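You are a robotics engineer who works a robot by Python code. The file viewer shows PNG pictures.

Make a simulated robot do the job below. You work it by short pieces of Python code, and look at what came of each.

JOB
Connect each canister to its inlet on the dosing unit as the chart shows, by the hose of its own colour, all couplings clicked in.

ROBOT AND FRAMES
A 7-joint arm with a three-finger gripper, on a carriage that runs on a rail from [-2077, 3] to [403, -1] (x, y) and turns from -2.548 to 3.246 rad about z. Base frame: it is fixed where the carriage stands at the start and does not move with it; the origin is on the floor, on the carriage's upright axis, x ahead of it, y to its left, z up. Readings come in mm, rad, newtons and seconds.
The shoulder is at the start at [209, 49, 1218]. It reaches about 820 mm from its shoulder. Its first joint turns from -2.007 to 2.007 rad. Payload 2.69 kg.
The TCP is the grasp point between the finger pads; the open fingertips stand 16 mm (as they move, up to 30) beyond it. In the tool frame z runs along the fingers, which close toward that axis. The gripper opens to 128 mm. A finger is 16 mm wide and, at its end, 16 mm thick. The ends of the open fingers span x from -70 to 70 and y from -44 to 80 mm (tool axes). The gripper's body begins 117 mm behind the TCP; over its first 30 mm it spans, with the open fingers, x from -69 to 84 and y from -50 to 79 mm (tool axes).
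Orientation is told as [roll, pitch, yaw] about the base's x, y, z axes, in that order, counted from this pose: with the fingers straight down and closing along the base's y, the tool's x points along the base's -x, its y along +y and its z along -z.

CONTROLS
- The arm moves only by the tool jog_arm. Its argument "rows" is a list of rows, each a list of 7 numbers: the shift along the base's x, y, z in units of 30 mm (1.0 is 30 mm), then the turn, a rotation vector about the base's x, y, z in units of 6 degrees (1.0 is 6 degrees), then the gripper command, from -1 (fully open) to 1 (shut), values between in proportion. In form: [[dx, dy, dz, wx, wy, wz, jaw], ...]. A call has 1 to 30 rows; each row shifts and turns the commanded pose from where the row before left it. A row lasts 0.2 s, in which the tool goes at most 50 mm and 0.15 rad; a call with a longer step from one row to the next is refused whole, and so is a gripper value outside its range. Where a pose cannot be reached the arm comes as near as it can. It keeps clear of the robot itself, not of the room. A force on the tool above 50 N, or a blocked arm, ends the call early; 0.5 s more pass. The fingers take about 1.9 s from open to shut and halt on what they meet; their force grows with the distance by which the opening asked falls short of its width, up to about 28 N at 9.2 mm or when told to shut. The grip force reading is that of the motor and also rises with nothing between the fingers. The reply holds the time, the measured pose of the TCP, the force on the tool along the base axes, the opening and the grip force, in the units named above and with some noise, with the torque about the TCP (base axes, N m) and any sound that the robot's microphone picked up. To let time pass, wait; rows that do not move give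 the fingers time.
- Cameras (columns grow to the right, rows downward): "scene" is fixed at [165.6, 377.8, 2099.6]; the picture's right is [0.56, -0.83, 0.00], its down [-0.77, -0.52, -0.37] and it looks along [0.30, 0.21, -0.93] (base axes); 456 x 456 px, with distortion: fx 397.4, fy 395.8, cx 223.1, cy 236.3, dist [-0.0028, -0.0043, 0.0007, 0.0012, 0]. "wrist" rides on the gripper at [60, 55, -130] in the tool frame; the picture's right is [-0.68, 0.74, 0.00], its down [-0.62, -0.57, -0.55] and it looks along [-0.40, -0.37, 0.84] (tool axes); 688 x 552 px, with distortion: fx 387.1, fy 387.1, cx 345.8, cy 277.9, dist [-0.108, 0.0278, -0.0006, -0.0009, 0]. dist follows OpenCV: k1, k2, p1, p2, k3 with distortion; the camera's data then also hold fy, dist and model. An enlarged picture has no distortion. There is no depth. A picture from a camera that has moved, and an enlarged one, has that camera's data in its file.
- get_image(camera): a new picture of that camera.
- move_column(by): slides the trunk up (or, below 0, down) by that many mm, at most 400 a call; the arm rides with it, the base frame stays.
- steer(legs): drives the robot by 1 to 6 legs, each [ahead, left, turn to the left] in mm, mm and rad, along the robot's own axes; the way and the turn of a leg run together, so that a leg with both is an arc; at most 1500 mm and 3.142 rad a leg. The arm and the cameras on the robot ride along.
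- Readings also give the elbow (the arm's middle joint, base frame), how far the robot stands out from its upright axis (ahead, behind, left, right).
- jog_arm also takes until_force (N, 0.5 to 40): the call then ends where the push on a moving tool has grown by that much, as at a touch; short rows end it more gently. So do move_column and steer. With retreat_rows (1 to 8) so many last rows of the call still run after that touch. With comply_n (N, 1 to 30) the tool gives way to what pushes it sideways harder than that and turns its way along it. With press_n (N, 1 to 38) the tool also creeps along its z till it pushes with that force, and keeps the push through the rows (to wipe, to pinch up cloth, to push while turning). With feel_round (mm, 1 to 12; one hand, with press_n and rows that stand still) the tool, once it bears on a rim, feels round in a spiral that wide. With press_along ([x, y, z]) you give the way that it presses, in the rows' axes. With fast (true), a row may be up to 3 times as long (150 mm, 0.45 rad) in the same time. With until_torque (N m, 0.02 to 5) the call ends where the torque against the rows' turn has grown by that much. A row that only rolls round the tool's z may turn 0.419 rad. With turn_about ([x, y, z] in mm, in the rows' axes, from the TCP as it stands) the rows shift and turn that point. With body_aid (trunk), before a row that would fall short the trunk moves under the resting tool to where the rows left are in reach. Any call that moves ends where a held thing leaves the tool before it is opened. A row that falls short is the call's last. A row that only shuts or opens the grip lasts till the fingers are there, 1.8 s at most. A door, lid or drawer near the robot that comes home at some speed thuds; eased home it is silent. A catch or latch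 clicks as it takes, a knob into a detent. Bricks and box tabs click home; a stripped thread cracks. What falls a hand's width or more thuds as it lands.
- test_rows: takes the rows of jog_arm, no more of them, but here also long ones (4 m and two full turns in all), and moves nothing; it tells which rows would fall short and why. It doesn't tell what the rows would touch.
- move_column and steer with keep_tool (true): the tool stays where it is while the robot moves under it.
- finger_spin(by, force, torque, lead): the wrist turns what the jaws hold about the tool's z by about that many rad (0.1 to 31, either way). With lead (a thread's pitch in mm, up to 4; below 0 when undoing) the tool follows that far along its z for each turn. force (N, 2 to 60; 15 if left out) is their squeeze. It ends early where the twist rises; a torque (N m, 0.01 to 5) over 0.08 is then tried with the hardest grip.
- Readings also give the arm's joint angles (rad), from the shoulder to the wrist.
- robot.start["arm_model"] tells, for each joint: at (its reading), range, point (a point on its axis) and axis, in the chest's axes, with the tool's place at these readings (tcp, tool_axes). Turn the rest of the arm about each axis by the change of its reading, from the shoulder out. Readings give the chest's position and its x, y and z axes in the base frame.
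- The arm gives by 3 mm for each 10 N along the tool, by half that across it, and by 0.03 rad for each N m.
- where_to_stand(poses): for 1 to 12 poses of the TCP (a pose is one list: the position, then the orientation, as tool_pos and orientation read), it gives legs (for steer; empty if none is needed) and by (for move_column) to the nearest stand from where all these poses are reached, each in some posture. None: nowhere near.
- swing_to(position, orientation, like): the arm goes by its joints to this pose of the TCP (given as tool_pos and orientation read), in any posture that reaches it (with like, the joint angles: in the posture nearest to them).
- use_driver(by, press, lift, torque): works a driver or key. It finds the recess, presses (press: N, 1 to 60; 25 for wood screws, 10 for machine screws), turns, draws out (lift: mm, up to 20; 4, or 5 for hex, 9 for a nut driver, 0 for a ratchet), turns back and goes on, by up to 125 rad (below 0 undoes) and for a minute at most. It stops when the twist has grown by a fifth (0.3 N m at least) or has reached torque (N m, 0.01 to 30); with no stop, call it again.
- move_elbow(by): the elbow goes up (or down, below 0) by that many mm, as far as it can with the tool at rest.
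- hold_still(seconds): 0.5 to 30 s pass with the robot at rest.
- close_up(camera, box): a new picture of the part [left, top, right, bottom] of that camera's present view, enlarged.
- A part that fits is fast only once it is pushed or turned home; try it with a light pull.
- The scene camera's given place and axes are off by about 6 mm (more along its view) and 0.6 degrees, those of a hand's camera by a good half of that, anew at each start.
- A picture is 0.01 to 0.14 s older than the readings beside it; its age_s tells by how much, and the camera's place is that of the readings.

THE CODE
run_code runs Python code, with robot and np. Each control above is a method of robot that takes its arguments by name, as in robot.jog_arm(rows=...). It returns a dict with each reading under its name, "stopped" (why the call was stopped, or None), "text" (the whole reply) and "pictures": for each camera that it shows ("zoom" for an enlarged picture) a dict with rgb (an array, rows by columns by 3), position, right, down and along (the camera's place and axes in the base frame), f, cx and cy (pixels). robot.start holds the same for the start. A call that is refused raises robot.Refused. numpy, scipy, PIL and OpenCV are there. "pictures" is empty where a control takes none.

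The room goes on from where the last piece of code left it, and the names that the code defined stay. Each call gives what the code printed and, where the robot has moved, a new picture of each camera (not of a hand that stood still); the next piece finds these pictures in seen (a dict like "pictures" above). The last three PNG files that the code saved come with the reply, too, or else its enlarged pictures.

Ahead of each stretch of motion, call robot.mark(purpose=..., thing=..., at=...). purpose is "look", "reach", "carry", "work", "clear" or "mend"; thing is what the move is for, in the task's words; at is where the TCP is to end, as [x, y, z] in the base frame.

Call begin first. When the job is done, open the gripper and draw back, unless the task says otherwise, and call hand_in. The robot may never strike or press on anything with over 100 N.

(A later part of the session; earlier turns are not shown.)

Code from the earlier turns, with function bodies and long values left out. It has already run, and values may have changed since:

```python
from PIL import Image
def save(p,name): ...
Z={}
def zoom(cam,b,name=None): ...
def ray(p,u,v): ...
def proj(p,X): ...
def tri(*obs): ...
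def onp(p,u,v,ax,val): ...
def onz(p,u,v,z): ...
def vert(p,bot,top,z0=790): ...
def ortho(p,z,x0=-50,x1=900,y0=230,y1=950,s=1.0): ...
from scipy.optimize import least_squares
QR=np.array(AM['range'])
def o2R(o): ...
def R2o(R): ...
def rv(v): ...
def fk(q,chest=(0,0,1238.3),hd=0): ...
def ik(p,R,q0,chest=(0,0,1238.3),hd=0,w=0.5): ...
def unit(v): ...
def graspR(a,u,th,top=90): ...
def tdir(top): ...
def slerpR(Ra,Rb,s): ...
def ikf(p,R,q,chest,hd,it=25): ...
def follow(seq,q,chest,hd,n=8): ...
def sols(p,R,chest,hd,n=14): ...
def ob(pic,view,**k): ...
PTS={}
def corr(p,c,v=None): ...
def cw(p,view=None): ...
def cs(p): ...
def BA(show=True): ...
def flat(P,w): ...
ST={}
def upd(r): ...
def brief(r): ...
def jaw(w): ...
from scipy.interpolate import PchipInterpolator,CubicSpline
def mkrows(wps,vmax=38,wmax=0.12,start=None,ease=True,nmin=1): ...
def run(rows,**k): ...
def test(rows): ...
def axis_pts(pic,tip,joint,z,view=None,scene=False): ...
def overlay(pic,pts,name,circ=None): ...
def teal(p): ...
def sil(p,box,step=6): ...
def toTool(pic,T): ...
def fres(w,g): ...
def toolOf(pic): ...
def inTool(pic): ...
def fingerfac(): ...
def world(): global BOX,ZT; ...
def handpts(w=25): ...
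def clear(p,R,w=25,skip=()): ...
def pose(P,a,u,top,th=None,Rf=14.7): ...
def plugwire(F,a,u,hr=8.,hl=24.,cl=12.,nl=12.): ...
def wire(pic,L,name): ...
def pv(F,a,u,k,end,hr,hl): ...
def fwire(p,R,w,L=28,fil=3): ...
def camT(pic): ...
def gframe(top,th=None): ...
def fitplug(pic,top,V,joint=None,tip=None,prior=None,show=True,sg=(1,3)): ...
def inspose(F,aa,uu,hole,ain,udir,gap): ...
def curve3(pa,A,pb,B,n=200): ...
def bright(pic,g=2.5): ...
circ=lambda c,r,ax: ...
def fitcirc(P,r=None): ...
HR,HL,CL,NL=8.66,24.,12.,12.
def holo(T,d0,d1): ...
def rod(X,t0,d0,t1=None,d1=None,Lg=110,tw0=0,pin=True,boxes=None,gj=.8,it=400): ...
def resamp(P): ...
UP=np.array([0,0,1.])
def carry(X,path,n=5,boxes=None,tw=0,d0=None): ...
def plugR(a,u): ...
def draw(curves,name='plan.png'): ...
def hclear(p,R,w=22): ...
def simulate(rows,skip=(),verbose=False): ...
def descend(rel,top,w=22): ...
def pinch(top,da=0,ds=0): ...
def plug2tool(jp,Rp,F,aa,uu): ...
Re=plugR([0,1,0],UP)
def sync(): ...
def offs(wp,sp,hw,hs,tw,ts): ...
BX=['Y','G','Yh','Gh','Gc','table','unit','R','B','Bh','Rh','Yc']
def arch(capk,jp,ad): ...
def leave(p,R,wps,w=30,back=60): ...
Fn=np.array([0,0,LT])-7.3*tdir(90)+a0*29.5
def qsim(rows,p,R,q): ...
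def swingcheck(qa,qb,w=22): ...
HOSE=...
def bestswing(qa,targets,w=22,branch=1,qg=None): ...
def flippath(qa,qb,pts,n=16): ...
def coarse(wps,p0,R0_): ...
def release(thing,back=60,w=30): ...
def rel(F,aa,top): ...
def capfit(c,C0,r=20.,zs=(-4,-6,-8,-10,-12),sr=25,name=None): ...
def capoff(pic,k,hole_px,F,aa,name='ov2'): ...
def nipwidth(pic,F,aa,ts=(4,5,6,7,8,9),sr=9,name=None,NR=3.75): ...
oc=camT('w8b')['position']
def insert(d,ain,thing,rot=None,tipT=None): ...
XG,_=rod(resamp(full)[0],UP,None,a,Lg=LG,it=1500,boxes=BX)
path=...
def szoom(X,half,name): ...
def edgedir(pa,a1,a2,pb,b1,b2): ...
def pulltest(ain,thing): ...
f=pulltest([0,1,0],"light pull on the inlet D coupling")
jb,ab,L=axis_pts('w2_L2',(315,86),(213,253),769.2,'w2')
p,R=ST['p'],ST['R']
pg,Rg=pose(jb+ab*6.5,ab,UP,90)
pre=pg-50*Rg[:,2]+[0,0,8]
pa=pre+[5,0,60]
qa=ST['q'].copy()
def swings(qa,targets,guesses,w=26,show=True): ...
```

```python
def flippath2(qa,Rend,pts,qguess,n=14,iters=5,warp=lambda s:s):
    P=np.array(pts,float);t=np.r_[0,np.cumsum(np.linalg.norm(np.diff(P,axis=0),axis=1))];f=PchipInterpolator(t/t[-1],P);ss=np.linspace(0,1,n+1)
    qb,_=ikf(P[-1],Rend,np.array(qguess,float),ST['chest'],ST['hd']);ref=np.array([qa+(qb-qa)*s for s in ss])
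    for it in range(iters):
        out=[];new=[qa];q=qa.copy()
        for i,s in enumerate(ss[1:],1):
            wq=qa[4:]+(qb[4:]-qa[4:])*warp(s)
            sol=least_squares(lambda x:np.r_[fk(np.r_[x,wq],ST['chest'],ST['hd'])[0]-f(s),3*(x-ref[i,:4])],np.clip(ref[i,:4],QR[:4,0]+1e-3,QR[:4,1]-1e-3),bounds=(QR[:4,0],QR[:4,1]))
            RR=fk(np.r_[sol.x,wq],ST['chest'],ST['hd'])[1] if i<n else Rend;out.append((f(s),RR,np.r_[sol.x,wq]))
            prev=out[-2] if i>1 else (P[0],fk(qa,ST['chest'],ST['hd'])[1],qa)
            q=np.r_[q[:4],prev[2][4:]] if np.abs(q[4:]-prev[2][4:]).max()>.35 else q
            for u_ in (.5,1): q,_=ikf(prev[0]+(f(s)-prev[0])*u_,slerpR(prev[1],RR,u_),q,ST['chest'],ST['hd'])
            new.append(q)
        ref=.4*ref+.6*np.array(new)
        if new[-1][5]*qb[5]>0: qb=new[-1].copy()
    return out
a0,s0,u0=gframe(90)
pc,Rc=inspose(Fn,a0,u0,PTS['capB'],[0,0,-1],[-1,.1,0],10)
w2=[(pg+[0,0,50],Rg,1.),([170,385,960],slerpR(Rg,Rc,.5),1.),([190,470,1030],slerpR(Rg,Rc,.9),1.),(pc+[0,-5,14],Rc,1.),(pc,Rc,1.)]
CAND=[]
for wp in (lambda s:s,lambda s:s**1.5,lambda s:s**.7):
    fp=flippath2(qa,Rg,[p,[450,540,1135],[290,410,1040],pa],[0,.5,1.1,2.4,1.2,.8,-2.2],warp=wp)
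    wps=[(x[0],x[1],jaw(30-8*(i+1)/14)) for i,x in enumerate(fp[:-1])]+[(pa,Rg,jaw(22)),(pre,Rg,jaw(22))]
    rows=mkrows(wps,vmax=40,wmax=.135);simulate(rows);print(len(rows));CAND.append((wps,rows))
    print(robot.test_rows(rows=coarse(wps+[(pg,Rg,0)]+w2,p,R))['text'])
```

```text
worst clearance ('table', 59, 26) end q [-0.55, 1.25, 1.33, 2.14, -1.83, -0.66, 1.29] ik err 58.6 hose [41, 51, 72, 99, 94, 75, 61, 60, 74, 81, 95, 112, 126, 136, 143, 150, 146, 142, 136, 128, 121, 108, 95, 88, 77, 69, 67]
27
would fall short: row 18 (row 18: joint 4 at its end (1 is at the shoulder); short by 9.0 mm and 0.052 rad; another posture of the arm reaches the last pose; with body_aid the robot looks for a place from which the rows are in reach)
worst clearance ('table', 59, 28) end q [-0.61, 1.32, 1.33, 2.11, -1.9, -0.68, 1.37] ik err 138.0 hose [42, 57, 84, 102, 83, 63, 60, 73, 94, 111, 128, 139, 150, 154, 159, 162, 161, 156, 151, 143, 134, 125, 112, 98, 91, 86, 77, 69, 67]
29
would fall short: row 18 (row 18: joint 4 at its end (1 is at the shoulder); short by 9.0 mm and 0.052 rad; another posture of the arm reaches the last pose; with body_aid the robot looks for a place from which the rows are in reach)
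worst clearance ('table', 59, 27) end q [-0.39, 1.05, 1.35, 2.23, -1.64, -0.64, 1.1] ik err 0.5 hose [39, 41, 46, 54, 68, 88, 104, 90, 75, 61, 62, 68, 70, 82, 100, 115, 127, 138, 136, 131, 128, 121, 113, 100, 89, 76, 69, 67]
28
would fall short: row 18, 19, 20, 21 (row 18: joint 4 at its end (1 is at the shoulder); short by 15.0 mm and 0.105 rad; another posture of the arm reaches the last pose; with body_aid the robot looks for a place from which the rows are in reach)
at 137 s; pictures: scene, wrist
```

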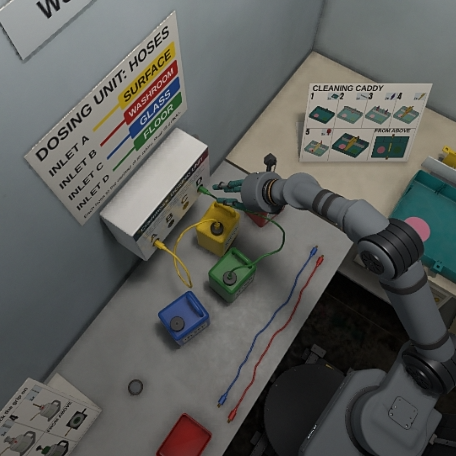

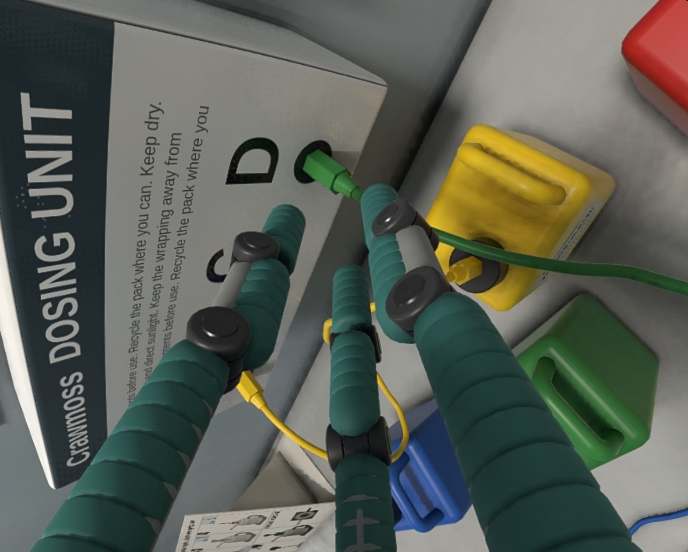

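```python
w2=[(pg+[0,0,50],Rg,1.),([165,405,930],slerpR(Rg,Rc,.25),1.),([170,480,1005],slerpR(Rg,Rc,.68),1.),(pc+[-3,-15,16],Rc,1.),(pc,Rc,1.)]
for wps,rows in CAND[:2]:
    print(robot.test_rows(rows=coarse(wps+[(pg,Rg,0)]+w2,p,R))['text'])
wps,rows=CAND[0]
print(robot.test_rows(rows=rows+coarse([w2[1],w2[2],w2[-1]],pre,Rg))['text'])
print([np.round(x[1][:,2],2).tolist() for x in wps])
```

```text
every row is in reach
every row is in reach
every row is in reach
[[-0.05, 0.73, -0.68], [-0.03, 0.74, -0.67], [-0.02, 0.71, -0.7], [-0.01, 0.65, -0.76], [0.01, 0.59, -0.8], [-0.02, 0.54, -0.84], [-0.06, 0.45, -0.89], [-0.12, 0.33, -0.94], [-0.19, 0.19, -0.96], [-0.28, 0.05, -0.96], [-0.4, -0.05, -0.91], [-0.53, -0.11, -0.84], [-0.63, -0.11, -0.77], [-0.69, -0.01, -0.72], [-0.69, -0.01, -0.72]]
at 137 s; pictures: scene, wrist
```

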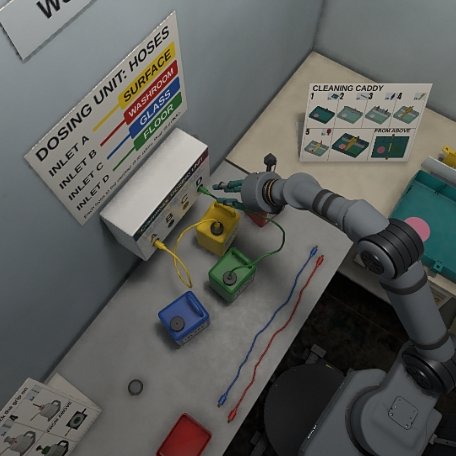

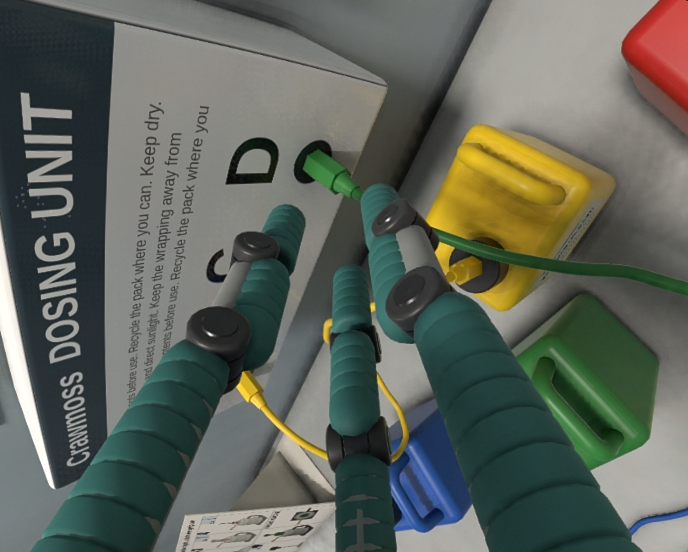

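```python
robot.mark(purpose="reach",thing="blue hose, left coupling",at=[float(x) for x in pg])
run(rows)
zoom('wrist',[265,110,425,270],'w34')
wire(cw('w34'),plugwire(jb+ab*36,ab,UP,HR,HL,CL,NL),'ov');save(bright(Z['w34']),'w34.png')
```

```text
t 144.3 p [214.1, 369.8, 834.7] o [0.765, -0.002, 1.595] F [-0.1, 0.3, 0.7] T [0.01, 0.03, -0.01] w 21.5 ff 0.1 q [1.46, -1.72, 1.33, 1.86, 1.55, 0.9, -1.87] cz 1235.9 STOP None ["joints allow a turn about the tool's z of: [5.76, -1.396]"]
at 144 s; pictures: scene, wrist, ov.png, w34.png
```

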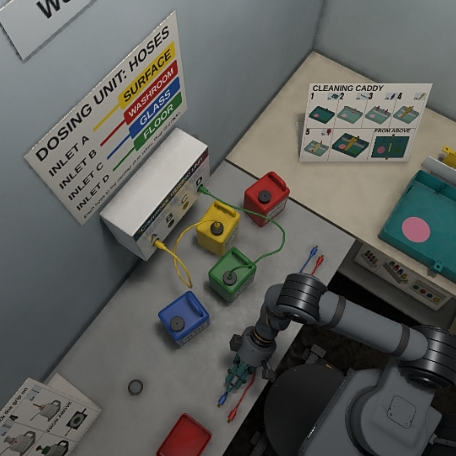

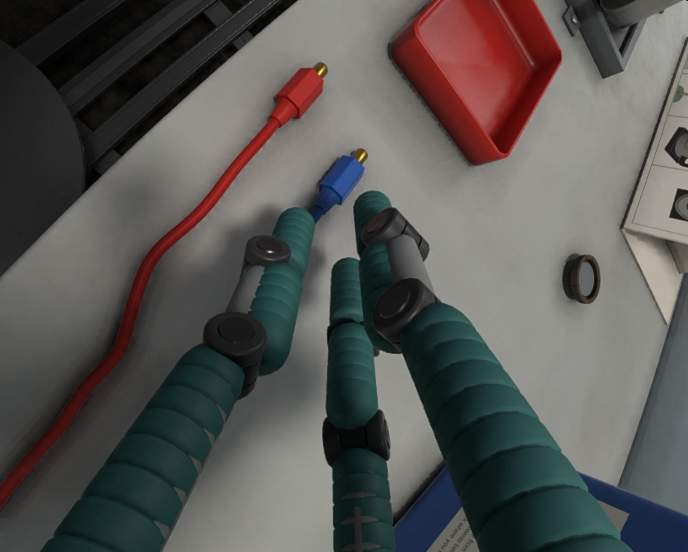

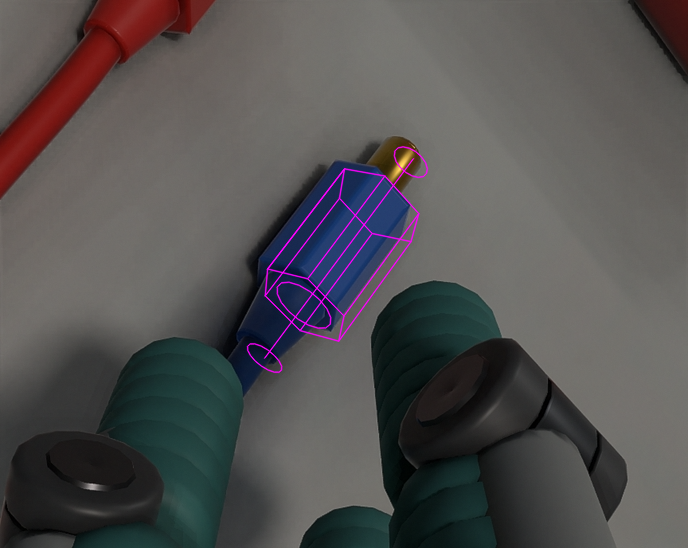

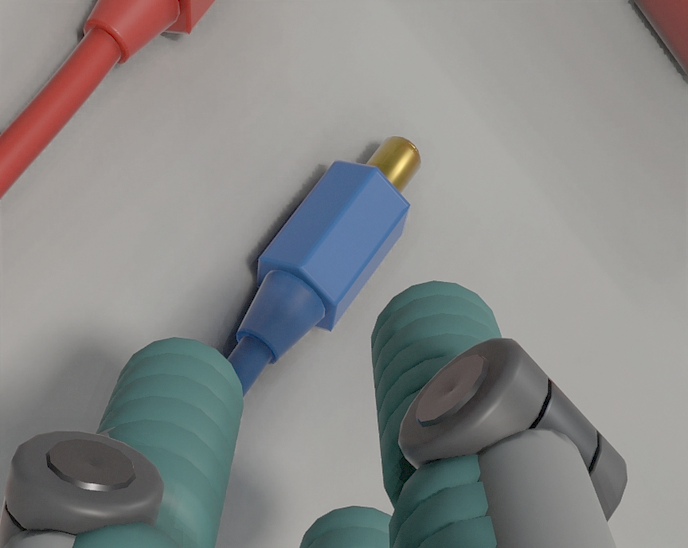

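```python
F,aa,uu=fitplug('w34',90,[(0,0,(335,160)),(1,0,(377,166)),(2,0,(410,205)),(0,1,(258,260)),(1,1,(299,268)),(2,1,(334,305)),(3,1,(331,331))],joint=(257,347),tip=(404,153),show=False)
rl=rel(F,aa,90)
descend(rl-[.6,0,0],90)
zoom('wrist',[265,140,425,300],'w35');save(bright(Z['w35']),'w35.png')
```

```text
cone pt rel. pinch (a,s,u) [ 36.6   1.2 -42.7] tip [ 78.1   0.7 -43.3] yaw,pitch [-0.6 -0.8] roll 0.7 res 0.9
t 145.8 p [176.6, 365.6, 798.1] o [0.764, -0.004, 1.594] F [0.0, -0.3, -0.6] T [-0.02, 0.02, -0.03] w 21.5 ff 0.0 q [1.41, -1.8, 1.45, 1.74, 1.68, 0.91, -1.89] cz 1235.9 STOP None ["joints allow a turn about the tool's z of: [5.76, -1.396]"]
t 147.7 p [177.1, 366.1, 793.1] o [0.764, -0.004, 1.594] F [0.1, 0.4, 0.8] T [-0.01, 0.01, -0.02] w 21.5 ff 0.1 q [1.41, -1.79, 1.47, 1.73, 1.68, 0.91, -1.89] cz 1235.9 STOP stopped in row 7: the force on the tool changed by as much as was asked; the commanded pose now lies on the row's line, as far along as the tool got ["joints allow a turn about the tool's z of: [5.76, -1.396]", "stopped in row 7: the force on the tool changed by as much as was asked; the commanded pose now lies on the row's line, as far along as the tool got"]
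at 148 s; pictures: scene, wrist, w35.png
```

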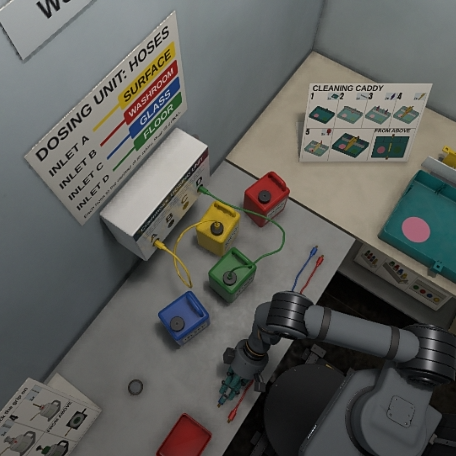

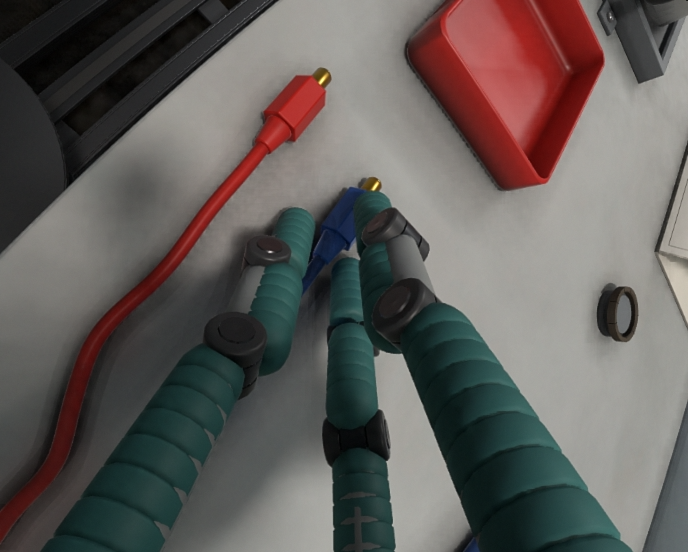

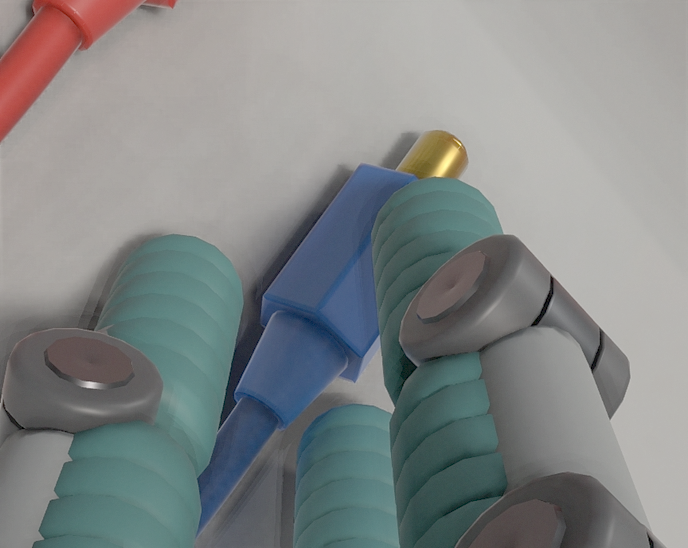

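```python
F,aa,uu=fitplug('w35',90,[(0,0,(360,164)),(1,0,(414,175)),(0,1,(262,297)),(1,1,(315,309)),(2,1,(363,357)),(3,1,(355,382))],joint=(261,409),tip=(444,153),show=False)
rl=rel(F,aa,90)
pinch(90,float(np.clip(rl[0]-.6,-2,2)),float(np.clip(rl[1]-.3,-2,2)))
zoom('wrist',[285,150,405,270],'w36');save(bright(Z['w36']),'w36.png')
sync();Rg=ST['R'].copy()
pc,Rc=inspose(Fn+gframe(90)[0]*1.2,*gframe(90)[::2],PTS['capB'],[0,0,-1],[-1,0,0],11)
w2=[(ST['p']+[0,0,50],Rg,1.),([168,380,930],slerpR(Rg,Rc,.3),1.),([165,440,1005],slerpR(Rg,Rc,.72),1.),(pc+[-8,-35,20],rv([np.radians(6),0,0])@Rc,1.),(pc+[0,0,8],Rc,1.),(pc,Rc,1.)]
rows=mkrows(w2,vmax=30,wmax=.11);simulate(rows);t=test(rows)
```

```text
cone pt rel. pinch (a,s,u) [ 0.8 -0.5 -0.5] tip [42.2 -1.3 -2.1] yaw,pitch [-1.  -2.1] roll 0.8 res 1.2
t 153.5 p [177.2, 368.0, 792.8] o [0.766, -0.004, 1.594] F [0.5, -0.3, 2.6] T [-0.02, 0.04, 0.02] w 12.6 ff 28.0 q [1.4, -1.79, 1.47, 1.72, 1.68, 0.91, -1.89] cz 1235.9 STOP None ["joints allow a turn about the tool's z of: [5.76, -1.396]"]
worst clearance ('table', 28, 0) end q [-0.77, 0.28, 1.08, 1.3, -1.19, 1.51, 0.42] ik err 4.5 hose [94, 92, 102, 135, 173, 206, 229, 246, 259, 271, 280, 276, 267, 251, 224, 194, 165, 143, 131, 130]
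20 rows: every row is in reach
at 155 s; pictures: scene, wrist, w36.png
```

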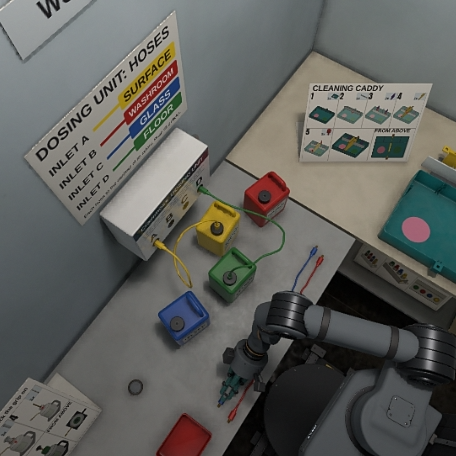

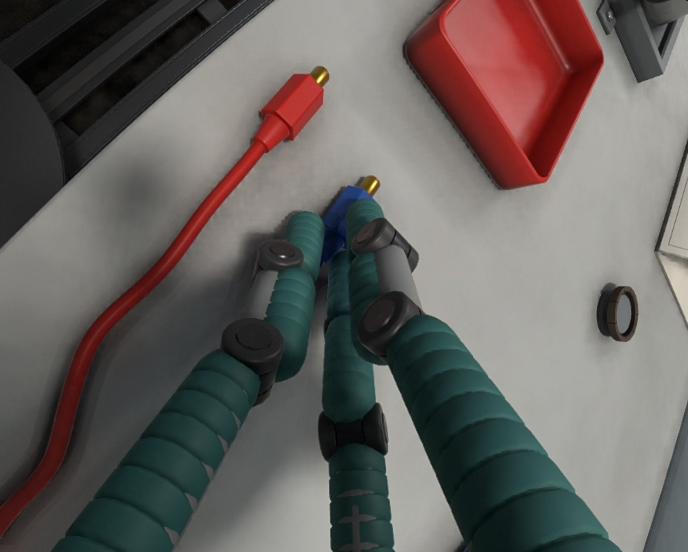

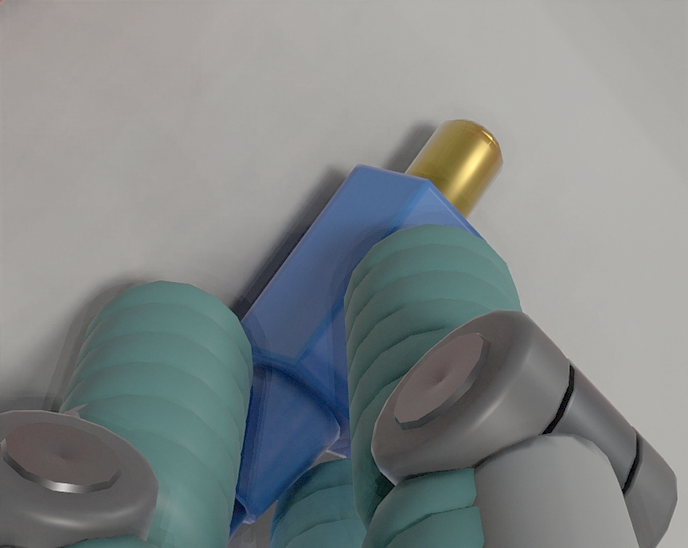

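```python
robot.mark(purpose="carry",thing="blue hose, left coupling to the blue canister",at=[float(x) for x in pc])
run(rows)
zoom('wrist',[310,95,470,255],'w37');zoom('wrist',[305,155,405,235],'w37b');szoom(PTS['capB']+[0,0,20],10,'s37');save(bright(Z['w37']),'w37.png');save(bright(Z['w37b']),'w37b.png');save(bright(Z['s37']),'s37.png')
```

```text
t 160.4 p [221.3, 591.2, 1000.4] o [-0.804, -0.003, 1.573] F [0.0, -0.2, 0.6] T [-0.02, 0.06, 0.0] w 12.5 ff 27.9 q [-0.47, -0.13, 1.07, 1.34, -1.15, 1.55, 0.48] cz 1235.6 STOP None ["joints allow a turn about the tool's z of: [2.443, -3.491]"]
at 161 s; pictures: scene, wrist, w37.png, w37b.png, s37.png
```

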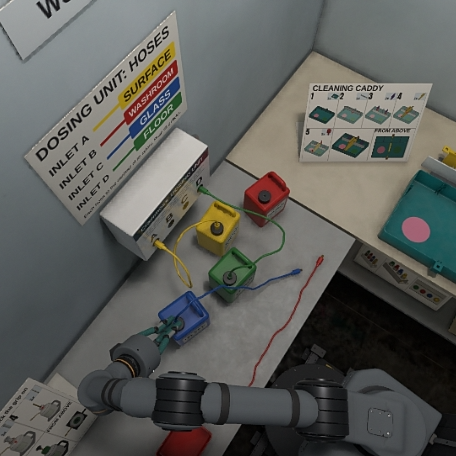

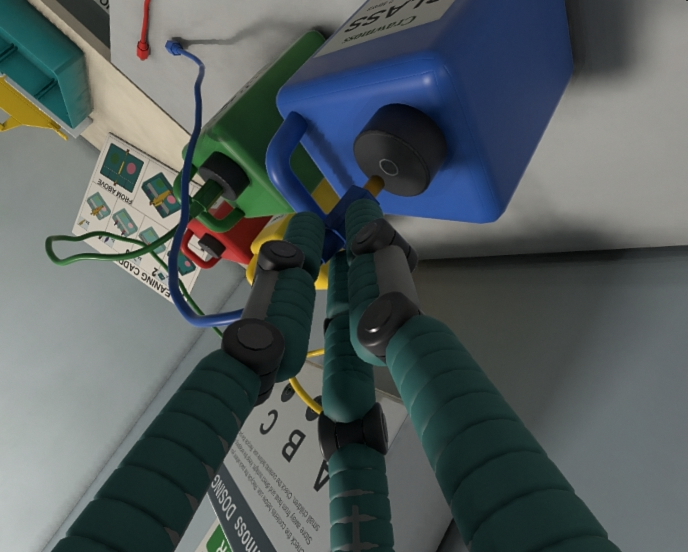

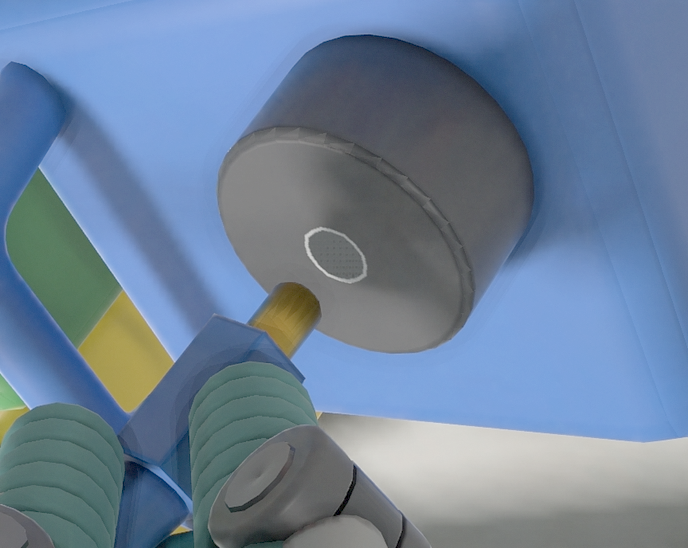

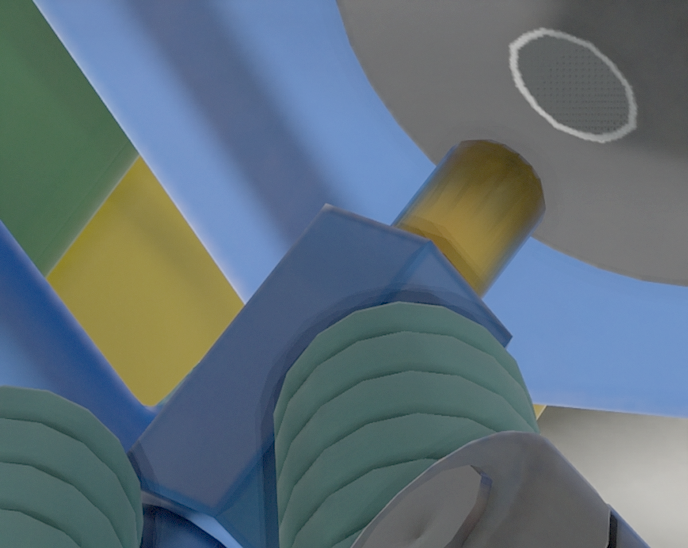

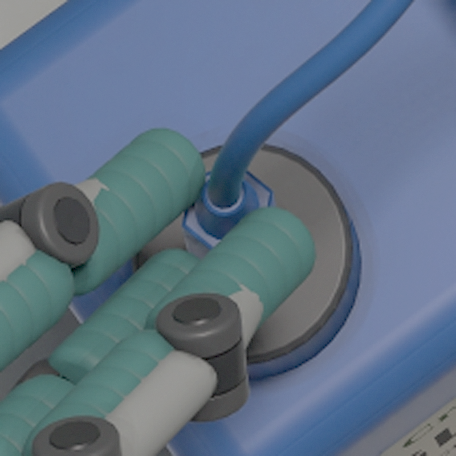

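```python
Fg,ag_,ug=fitplug('w25b',90,[(0,0,(328,199)),(1,0,(432,226)),(2,0,(518,325)),(0,1,(127,455)),(1,1,(226,499))],tip=(499,172),prior=True,show=False)
p,R=toolOf(Z['w26']);c=cw('w26');C=p+R@Fg;b,sn_=capfit(c,C,21.,sr=15);v=(C-c['position'])[:2];print('green true/fit depth',21/sn_/np.linalg.norm(v),'world axis when seated',(R@ag_).round(3).tolist())
kg=21/sn_/np.linalg.norm(v)
F,aa,uu=fitplug('w37b',90,[(0,0,(326,204)),(1,0,(430,239)),(2,0,(512,337)),(0,1,(122,463)),(1,1,(219,513))],tip=(499,176),prior=True,show=False)
d=capoff('w37','B',(336,254.5),F,aa)
p,R=toolOf(Z['w37']);c=cw('w37');T=p+R@(F+aa*NL);d2=d+(T-c['position'])*(1.0106-kg);print('with green scale',d2, 'dist green,blue',np.linalg.norm(Fg-oc),np.linalg.norm(F-oc))
Fs=oc+(F-oc)*kg
H=c['position']+(T-c['position'])*1.0106+d
wire(bright(cs('s37')),[plugwire(p+R@Fs,R@aa,R@uu,HR,HL,CL,NL)[i] for i in (1,9)]+[circ(H-[0,0,1],21,2)],'ov');Image.open('ov.png').resize((912,912),Image.BICUBIC).save('ov.png')
```

```text
cone pt rel. pinch (a,s,u) [ 2.1  0.2 -0.7] tip [43.5 -1.1 -0.2] yaw,pitch [-1.7  0.7] roll -2.2 res 2.5
green true/fit depth 1.0052831127598765 world axis when seated [0.011, 0.017, -1.0]
cone pt rel. pinch (a,s,u) [ 2.  -0.2 -2.5] tip [43.5 -1.3 -0.5] yaw,pitch [-1.5  2.8] roll -4.7 res 2.4
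hole by outline [244.1 593.1 935.4] by plane [243.8 592.9 935.7] map [244.9 592.5 935.7] tip [246.7 593.4 943.4] axis [-0.049, 0.026, -0.998] d [-2.5 -0.4 -8. ]
with green scale [-1.7 -0.1 -8.5] dist green,blue 182.05919422216223 182.74437414377974
at 161 s; pictures: ov2.png, ov.png
```

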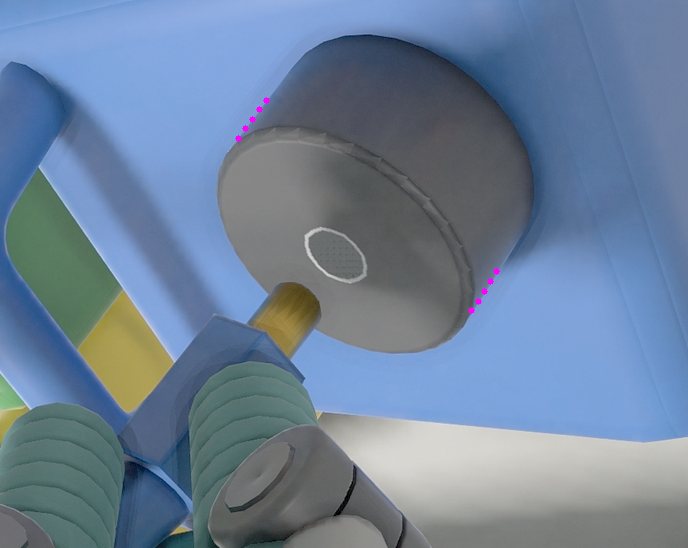

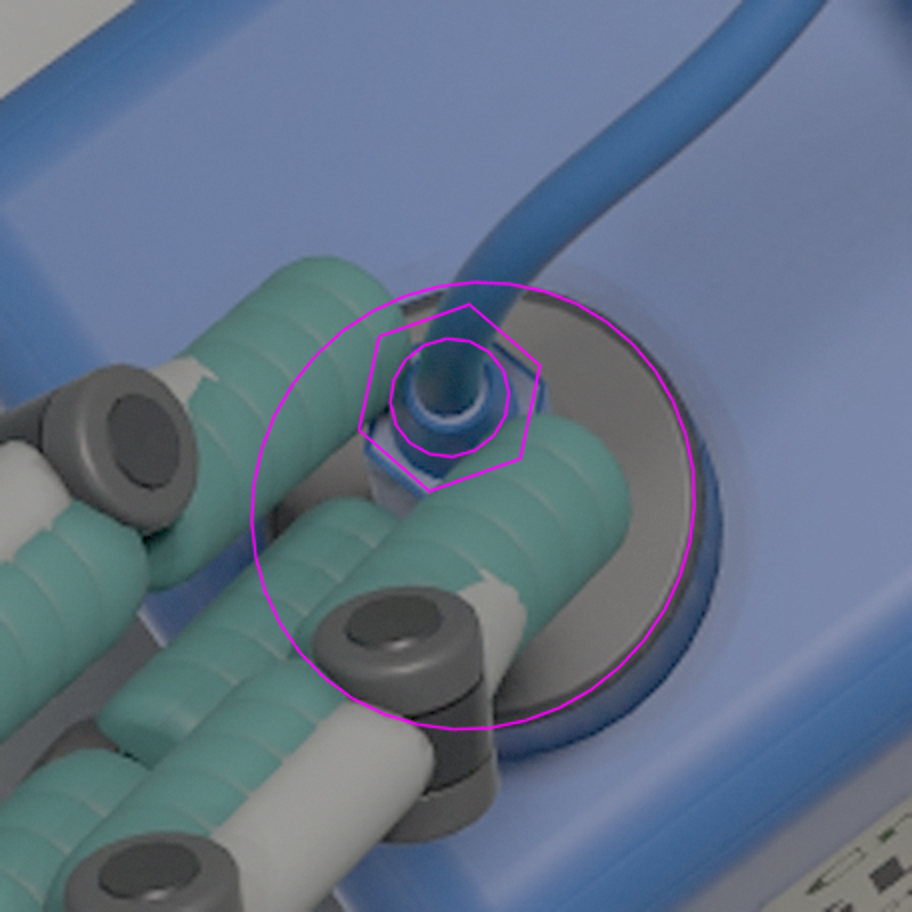

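```python
r=insert(np.array([-1.0,0.,-8.7]),[0,0,-1],"push blue hose coupling into the blue canister",[-.015,-.025,0],F+aa*NL)
zoom('wrist',[330,120,425,215],'w38');save(bright(Z['w38']),'w38.png')
```

```text
t 166.1 p [219.4, 591.8, 982.4] o [-0.826, 0.008, 1.573] F [0.3, 0.3, -1.1] T [0.01, 0.03, 0.01] w 12.5 ff 27.9 q [-0.48, -0.13, 1.14, 1.28, -1.17, 1.57, 0.48] cz 1235.5 STOP stopped in row 9: the force on the tool changed by as much as was asked; the commanded pose now lies on the row's line, as far along as the tool got ["joints allow a turn about the tool's z of: [2.443, -3.316]", "stopped in row 9: the force on the tool changed by as much as was asked; the commanded pose now lies on the row's line, as far along as the tool got"]
depth 7.8
t 167.9 p [218.6, 593.2, 977.6] o [-0.842, 0.013, 1.572] F [1.4, 0.0, 9.0] T [0.03, -0.27, 0.02] w 12.5 ff 28.4 q [-0.49, -0.13, 1.17, 1.24, -1.18, 1.59, 0.47] cz 1236.0 STOP None ["joints allow a turn about the tool's z of: [2.443, -3.316]", 'heard: snap']
depth 13.3
at 168 s; pictures: scene, wrist, w38.png
```

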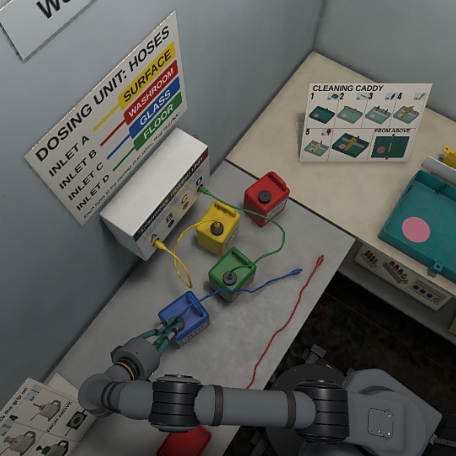

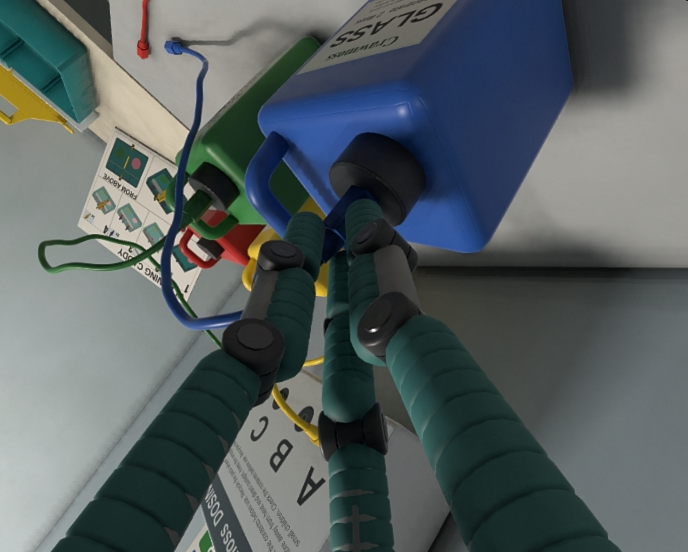

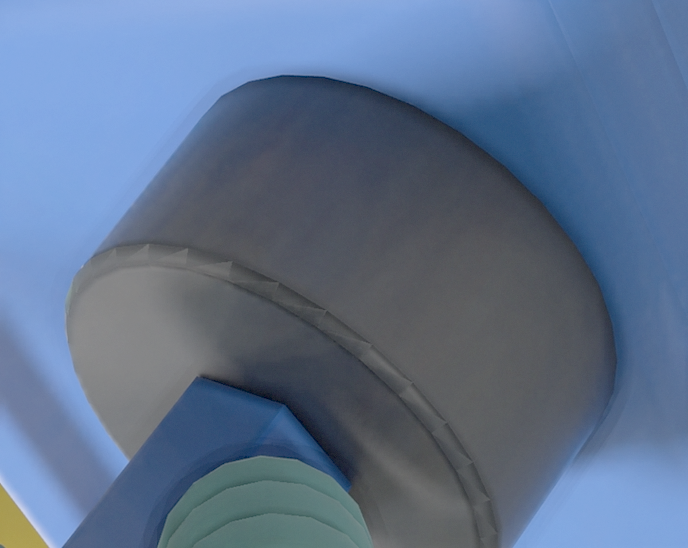

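```python
f=pulltest([0,0,-1],"light pull on the blue canister coupling");print(f)
if f>1.2:
    release("blue canister coupling",back=50)
    W39=robot.get_image(camera='wrist')['pictures']['wrist']
    zoom('scene',[160,205,330,375],'s39');zoom('scene',[268,245,323,300],'s39b');zoom('wrist',[130,5,245,105],'w39b');save(bright(Z['w39b']),'w39b.png')
```

```text
t 169.8 p [218.9, 593.4, 978.0] o [-0.827, 0.016, 1.571] F [0.5, -1.4, -6.2] T [-0.06, 0.19, -0.02] w 12.5 ff 28.5 q [-0.48, -0.13, 1.16, 1.26, -1.17, 1.57, 0.46] cz 1234.5 STOP None ['mean force: [0.43, -0.48, -5.89]', "joints allow a turn about the tool's z of: [2.443, -3.316]"]
5.89
t 172.6 p [181.5, 594.0, 1013.4] o [-0.83, 0.013, 1.57] F [0.5, -0.6, -0.1] T [0.01, 0.0, -0.01] w 29.7 ff 0.1 q [-0.54, -0.12, 1.14, 1.12, -1.2, 1.76, 0.32] cz 1236.0 STOP None ["joints allow a turn about the tool's z of: [2.618, -3.316]"]
at 173 s; pictures: scene, wrist, s39.png, s39b.png, w39b.png
```

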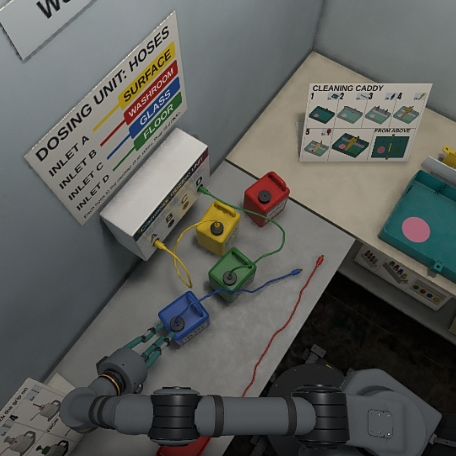

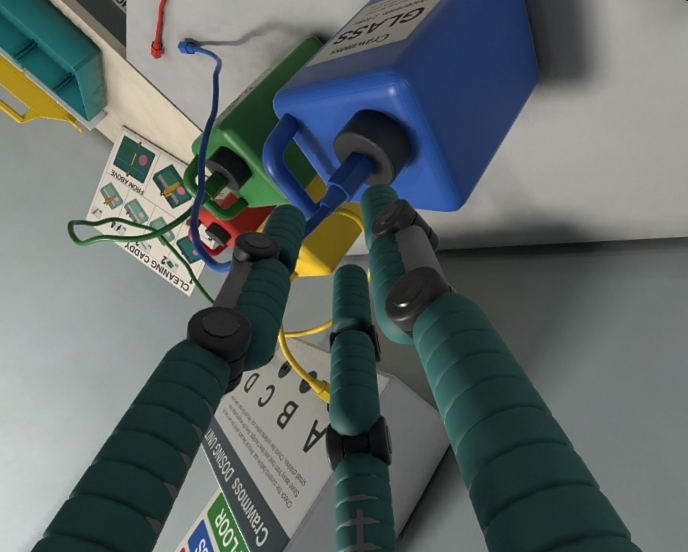

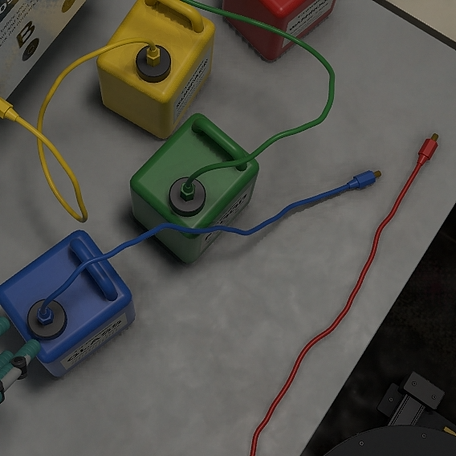

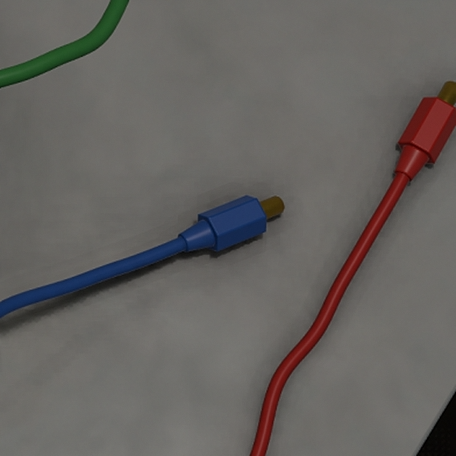

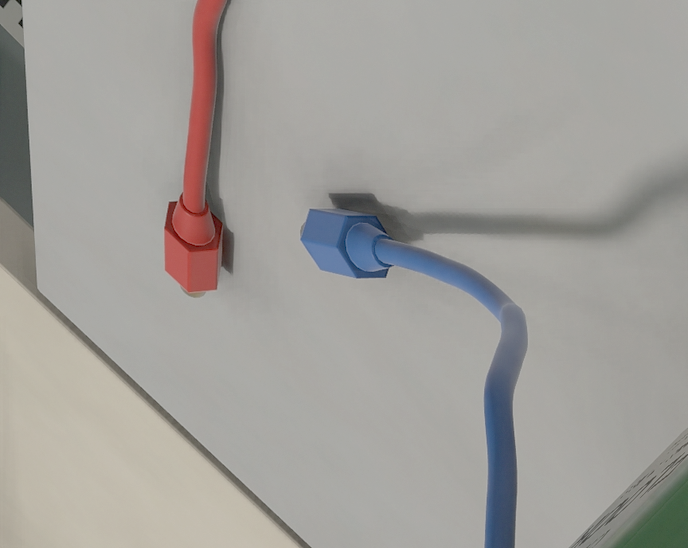

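```python
curve3(cw(W39),[(325,205),(225,267),(203,255),(195,225),(200,180),(203,150),(214,115),(215,85),(218,60),(205,50)],cs('s39'),[(48,305),(60,288),(80,268),(110,252),(140,238),(165,226),(195,231),(225,228),(248,233),(270,220),(292,206),(320,197),(350,186)])
print('green');curve3(cw(W39),[(185,215),(150,236),(110,238),(80,243),(71,228),(85,220),(115,221),(155,232),(185,265),(210,298)],cs('s39'),[(190,182),(205,168),(240,162),(262,147),(285,133),(315,124),(330,105),(331,70),(312,50),(280,32),(240,15),(190,0)])
# plug pose from both views
def fitworld(obs,x0,a0):
    def un(x): Rr=rv(x[3:6]);return x[:3],Rr@a0,Rr@unit(UP-a0*(UP@a0))
    def f(x):
        F_,aa_,uu_=un(x);r=[]
        for c,V,jt,tp in obs:
            for k,e,q in V: r+=list(proj(c,pv(F_,aa_,uu_,k,e,HR,HL))-q)
            if jt: r+=list(proj(c,F_-aa_*36)-jt)
            if tp: r+=list(proj(c,F_+aa_*12)-tp)
        return np.array(r)
    s=least_squares(f,np.r_[x0,0,0,0],loss='soft_l1');print(s.fun);return un(s.x)
jt,e=tri((cs('s39b'),184,241),(cw('w39b'),383,251));print('joint',jt,e)
o_,d_=ray(cs('s39b'),280,205);ts=np.arange(1300,1500,.2);Xs=o_+np.outer(ts,d_);dd=np.linalg.norm(Xs-jt,axis=1);i=np.where(np.diff(np.sign(dd-48))!=0)[0];print(Xs[i],[proj(cw('w39b'),x) for x in Xs[i]])
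```

```text
(325, 205) [(0, array([254.3, 592.8, 967.5]))]
(225, 267) [(27, array([ 295.4,  578.3, 1024.5]))]
(203, 255) [(43, array([ 320.5,  566.6, 1024. ]))]
(195, 225) [(64, array([ 355.6,  552. , 1006. ]))]
(200, 180) [(89, array([398.8, 532.4, 966.2]))]
(203, 150) [(100, array([413.1, 516.9, 939.9]))]
(214, 115) [(114, array([439.3, 500.6, 897.4]))]
(215, 85) [(129, array([461.7, 478.2, 863. ]))]
(218, 60) [(164, array([542.6, 448. , 796.7]))]
(205, 50) [(186, array([588.1, 419.7, 775.7]))]
green
(185, 215) [(0, array([445.4, 542.9, 989.1])), (137, array([668.5, 545.7, 949.8]))]
(150, 236) [(12, array([ 459.3,  532.2, 1023.6])), (133, array([ 643.5,  529.1, 1008. ]))]
(110, 238) [(30, array([ 476.8,  505.5, 1046.9])), (117, array([ 624.1,  493.9, 1043.1]))]
(80, 243) [(55, array([ 514.2,  485. , 1067.8])), (107, array([ 602.8,  474.8, 1069.8]))]
(71, 228) [(75, array([ 547.7,  464.6, 1061.6])), (91, array([ 578.1,  459.8, 1061.8]))]
(85, 220) [(73, array([ 550.5,  468.6, 1045.9])), (93, array([ 588.4,  463.1, 1045. ]))]
(115, 221) [(47, array([ 512.8,  495.4, 1029.2])), (111, array([ 630. ,  484.3, 1021.9]))]
(155, 232) [(12, array([ 460.9,  533.1, 1017.6])), (133, array([647.4, 530.4, 999. ]))]
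(185, 265) [(163, array([ 635.5,  589.4, 1010.4]))]
(210, 298) [(192, array([ 613.5,  642.3, 1027.2]))]
joint [612.6 404.3 774. ] [0.8 0.8]
[[637.  380.2 807.7]
 [652.9 380.3 763.9]] [array([222.1, 296.2]), array([321.2, 233.7])]
at 173 s; pictures: none, as the robot has not moved
```

```python
a=unit(np.array([652.9,380.3,765])-jt);print(a.round(3).tolist())
c=cw('w39b');Fw=jt+a*36;u_=unit(UP-a*(UP@a))
print({(k,e):proj(c,pv(Fw,a,u_,k,e,HR,HL)).round(0).tolist() for k in range(6) for e in (0,1)})
c2=cs('s39b');print({(k,e):proj(c2,pv(Fw,a,u_,k,e,HR,HL)).round(0).tolist() for k in range(6) for e in (0,1)})
wire(bright(c),plugwire(Fw,a,u_,HR,HL,CL,NL),'ov');
zoom('scene',[286,262,306,282],'s39c');save(bright(Z['s39c']),'s39c.png')
HOSE['g']=resamp([(446,545,972),(459,532,1023),(477,505,1047),(513,488,1055),(548,466,1055),(585,461,1052),(630,484,1022),(647,530,999),(636,589,1010),(613,642,1027),(596,722,1046)])[0]
fullB=resamp([(245,592,972),(270,586,1010),(295,578,1024),(320,567,1024),(356,552,1006),(399,532,966),(413,517,940),(439,501,897),(462,478,863),(543,448,797),(588,420,777),jt])[0];HOSE['b']=fullB[:-4]
for dy in (0,8,12,16,20,25):
    ah=rv([0,0,np.radians(dy)])@a
    pg,Rg=pose(jt+a*6,ah,UP,330);print(dy,clear(pg,Rg),hclear(pg,Rg))
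```

```text
[0.843, -0.504, -0.188]
{(0, 0): [354.0, 270.0], (0, 1): [387.0, 280.0], (1, 0): [325.0, 270.0], (1, 1): [358.0, 280.0], (2, 0): [305.0, 240.0], (2, 1): [337.0, 249.0], (3, 0): [314.0, 210.0], (3, 1): [347.0, 218.0], (4, 0): [344.0, 210.0], (4, 1): [378.0, 218.0], (5, 0): [363.0, 240.0], (5, 1): [397.0, 249.0]}
{(0, 0): [248.0, 196.0], (0, 1): [200.0, 215.0], (1, 0): [259.0, 198.0], (1, 1): [210.0, 217.0], (2, 0): [268.0, 216.0], (2, 1): [220.0, 236.0], (3, 0): [267.0, 232.0], (3, 1): [219.0, 251.0], (4, 0): [256.0, 229.0], (4, 1): [208.0, 248.0], (5, 0): [246.0, 211.0], (5, 1): [199.0, 230.0]}
0 [('G', -3), ('Gh', -1), ('table', 23)] {'y': 141, 'g': -31, 'b': 20}
8 [('G', 9), ('Gh', 13), ('table', 23)] {'y': 156, 'g': -8, 'b': 19}
12 [('G', 14), ('Gh', 20), ('table', 23)] {'y': 164, 'g': 3, 'b': 22}
16 [('G', 20), ('table', 23), ('Gh', 27)] {'y': 174, 'g': 14, 'b': 27}
20 [('table', 23), ('G', 26), ('Gh', 34)] {'y': 184, 'g': 25, 'b': 30}
25 [('table', 23), ('G', 34), ('Gh', 42)] {'y': 197, 'g': 38, 'b': 29}
at 173 s; pictures: ov.png, s39c.png
```

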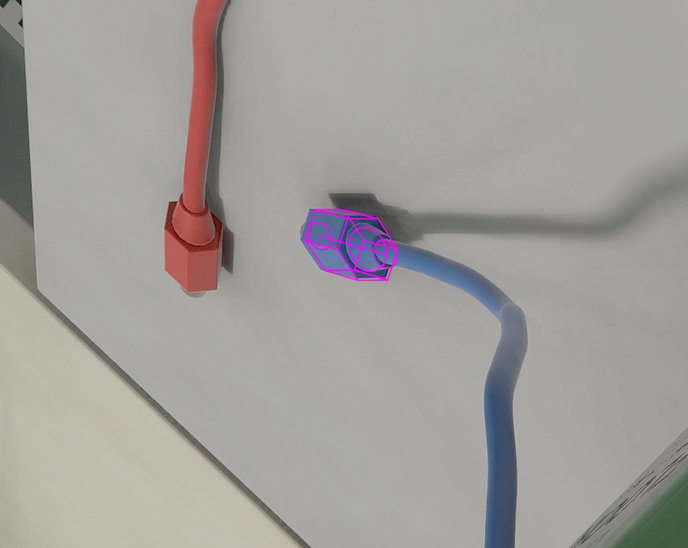

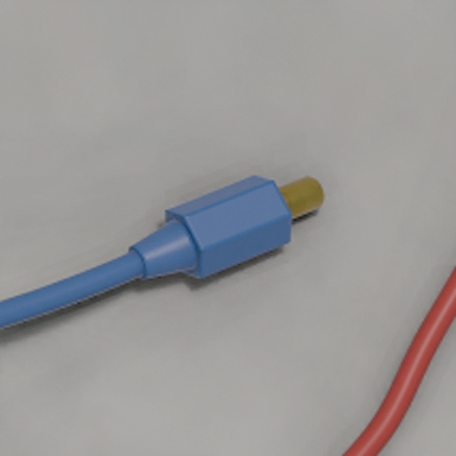

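```python
def gpose(jt,a,dy,roll,top,back=6):
    ah=rv([0,0,np.radians(dy)])@a;u=rv(ah*np.radians(roll))@unit(UP-ah*(UP@ah));return pose(jt+a*back,ah,u,top)
def tipz(p,R,w):
    zz=[]
    for an in (90,210,330):
        c=p+R@((w/2+8)*tdir(an)+[0,0,25]);zz.append(c[2]-3-5*np.sqrt(1-R[2,2]**2))
    return np.round(np.array(zz)-761.8,1).tolist()
for dy,ro in ((8,6),(8,9),(10,8),(12,6)):
    pg,Rg=gpose(jt,a,dy,ro,330);print(dy,ro,clear(pg,Rg),hclear(pg,Rg),tipz(pg,Rg,22),tipz(pg,Rg,13),pg-280*Rg[:,2])
pg,Rg=gpose(jt,a,10,8,330);pre=pg-40*Rg[:,2]+[0,-6,15];print(hclear(pre,Rg),[np.round(q,1).tolist() for q in sols(pg,Rg,ST['chest'],ST['hd'],8)])
sync();p,R=ST['p'],ST['R']
wps=[([190,490,1040],slerpR(R,Rg,.25),jaw(27)),([400,365,1000],slerpR(R,Rg,.75),jaw(24)),(pre+[-15,-45,55],Rg,jaw(22)),(pre,Rg,jaw(22))]
rows=mkrows(wps,vmax=38);simulate(rows);test(rows)
```

```text
8 6 [('table', 20), ('G', 21), ('Gh', 27)] {'y': 173, 'g': 15, 'b': 21} [2.4, 5.8, 19.6] [4.0, 6.6, 17.1] [ 460.2  442.2 1030.9]
8 9 [('table', 19), ('G', 27), ('Gh', 34)] {'y': 182, 'g': 27, 'b': 23} [1.5, 6.6, 19.4] [3.3, 7.2, 17.0] [ 455.4  431.6 1029.4]
10 8 [('table', 19), ('G', 28), ('Gh', 35)] {'y': 184, 'g': 28, 'b': 25} [1.8, 6.3, 19.5] [3.6, 7.0, 17.1] [ 455.9  429.5 1029.9]
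12 6 [('table', 20), ('G', 26), ('Gh', 34)] {'y': 183, 'g': 26, 'b': 26} [2.4, 5.8, 19.6] [4.0, 6.6, 17.1] [ 457.7  431.1 1030.9]
{'y': 194, 'g': 32, 'b': 52} [[-1.6, 2.2, 1.7, 0.7, 2.4, -0.8, 2.7], [1.1, -1.2, 1.3, 1.9, -1.7, 0.7, 0.7]]
worst clearance ('G', 38, 18) end q [0.96, -1.07, 1.18, 2.08, -1.69, 0.67, 0.81] ik err 0.4 hose [40, 47, 68, 88, 104, 118, 125, 129, 131, 128, 124, 108, 96, 80, 68, 63, 53, 40, 32]
19 rows: every row is in reach
at 173 s; pictures: scene, wrist
```

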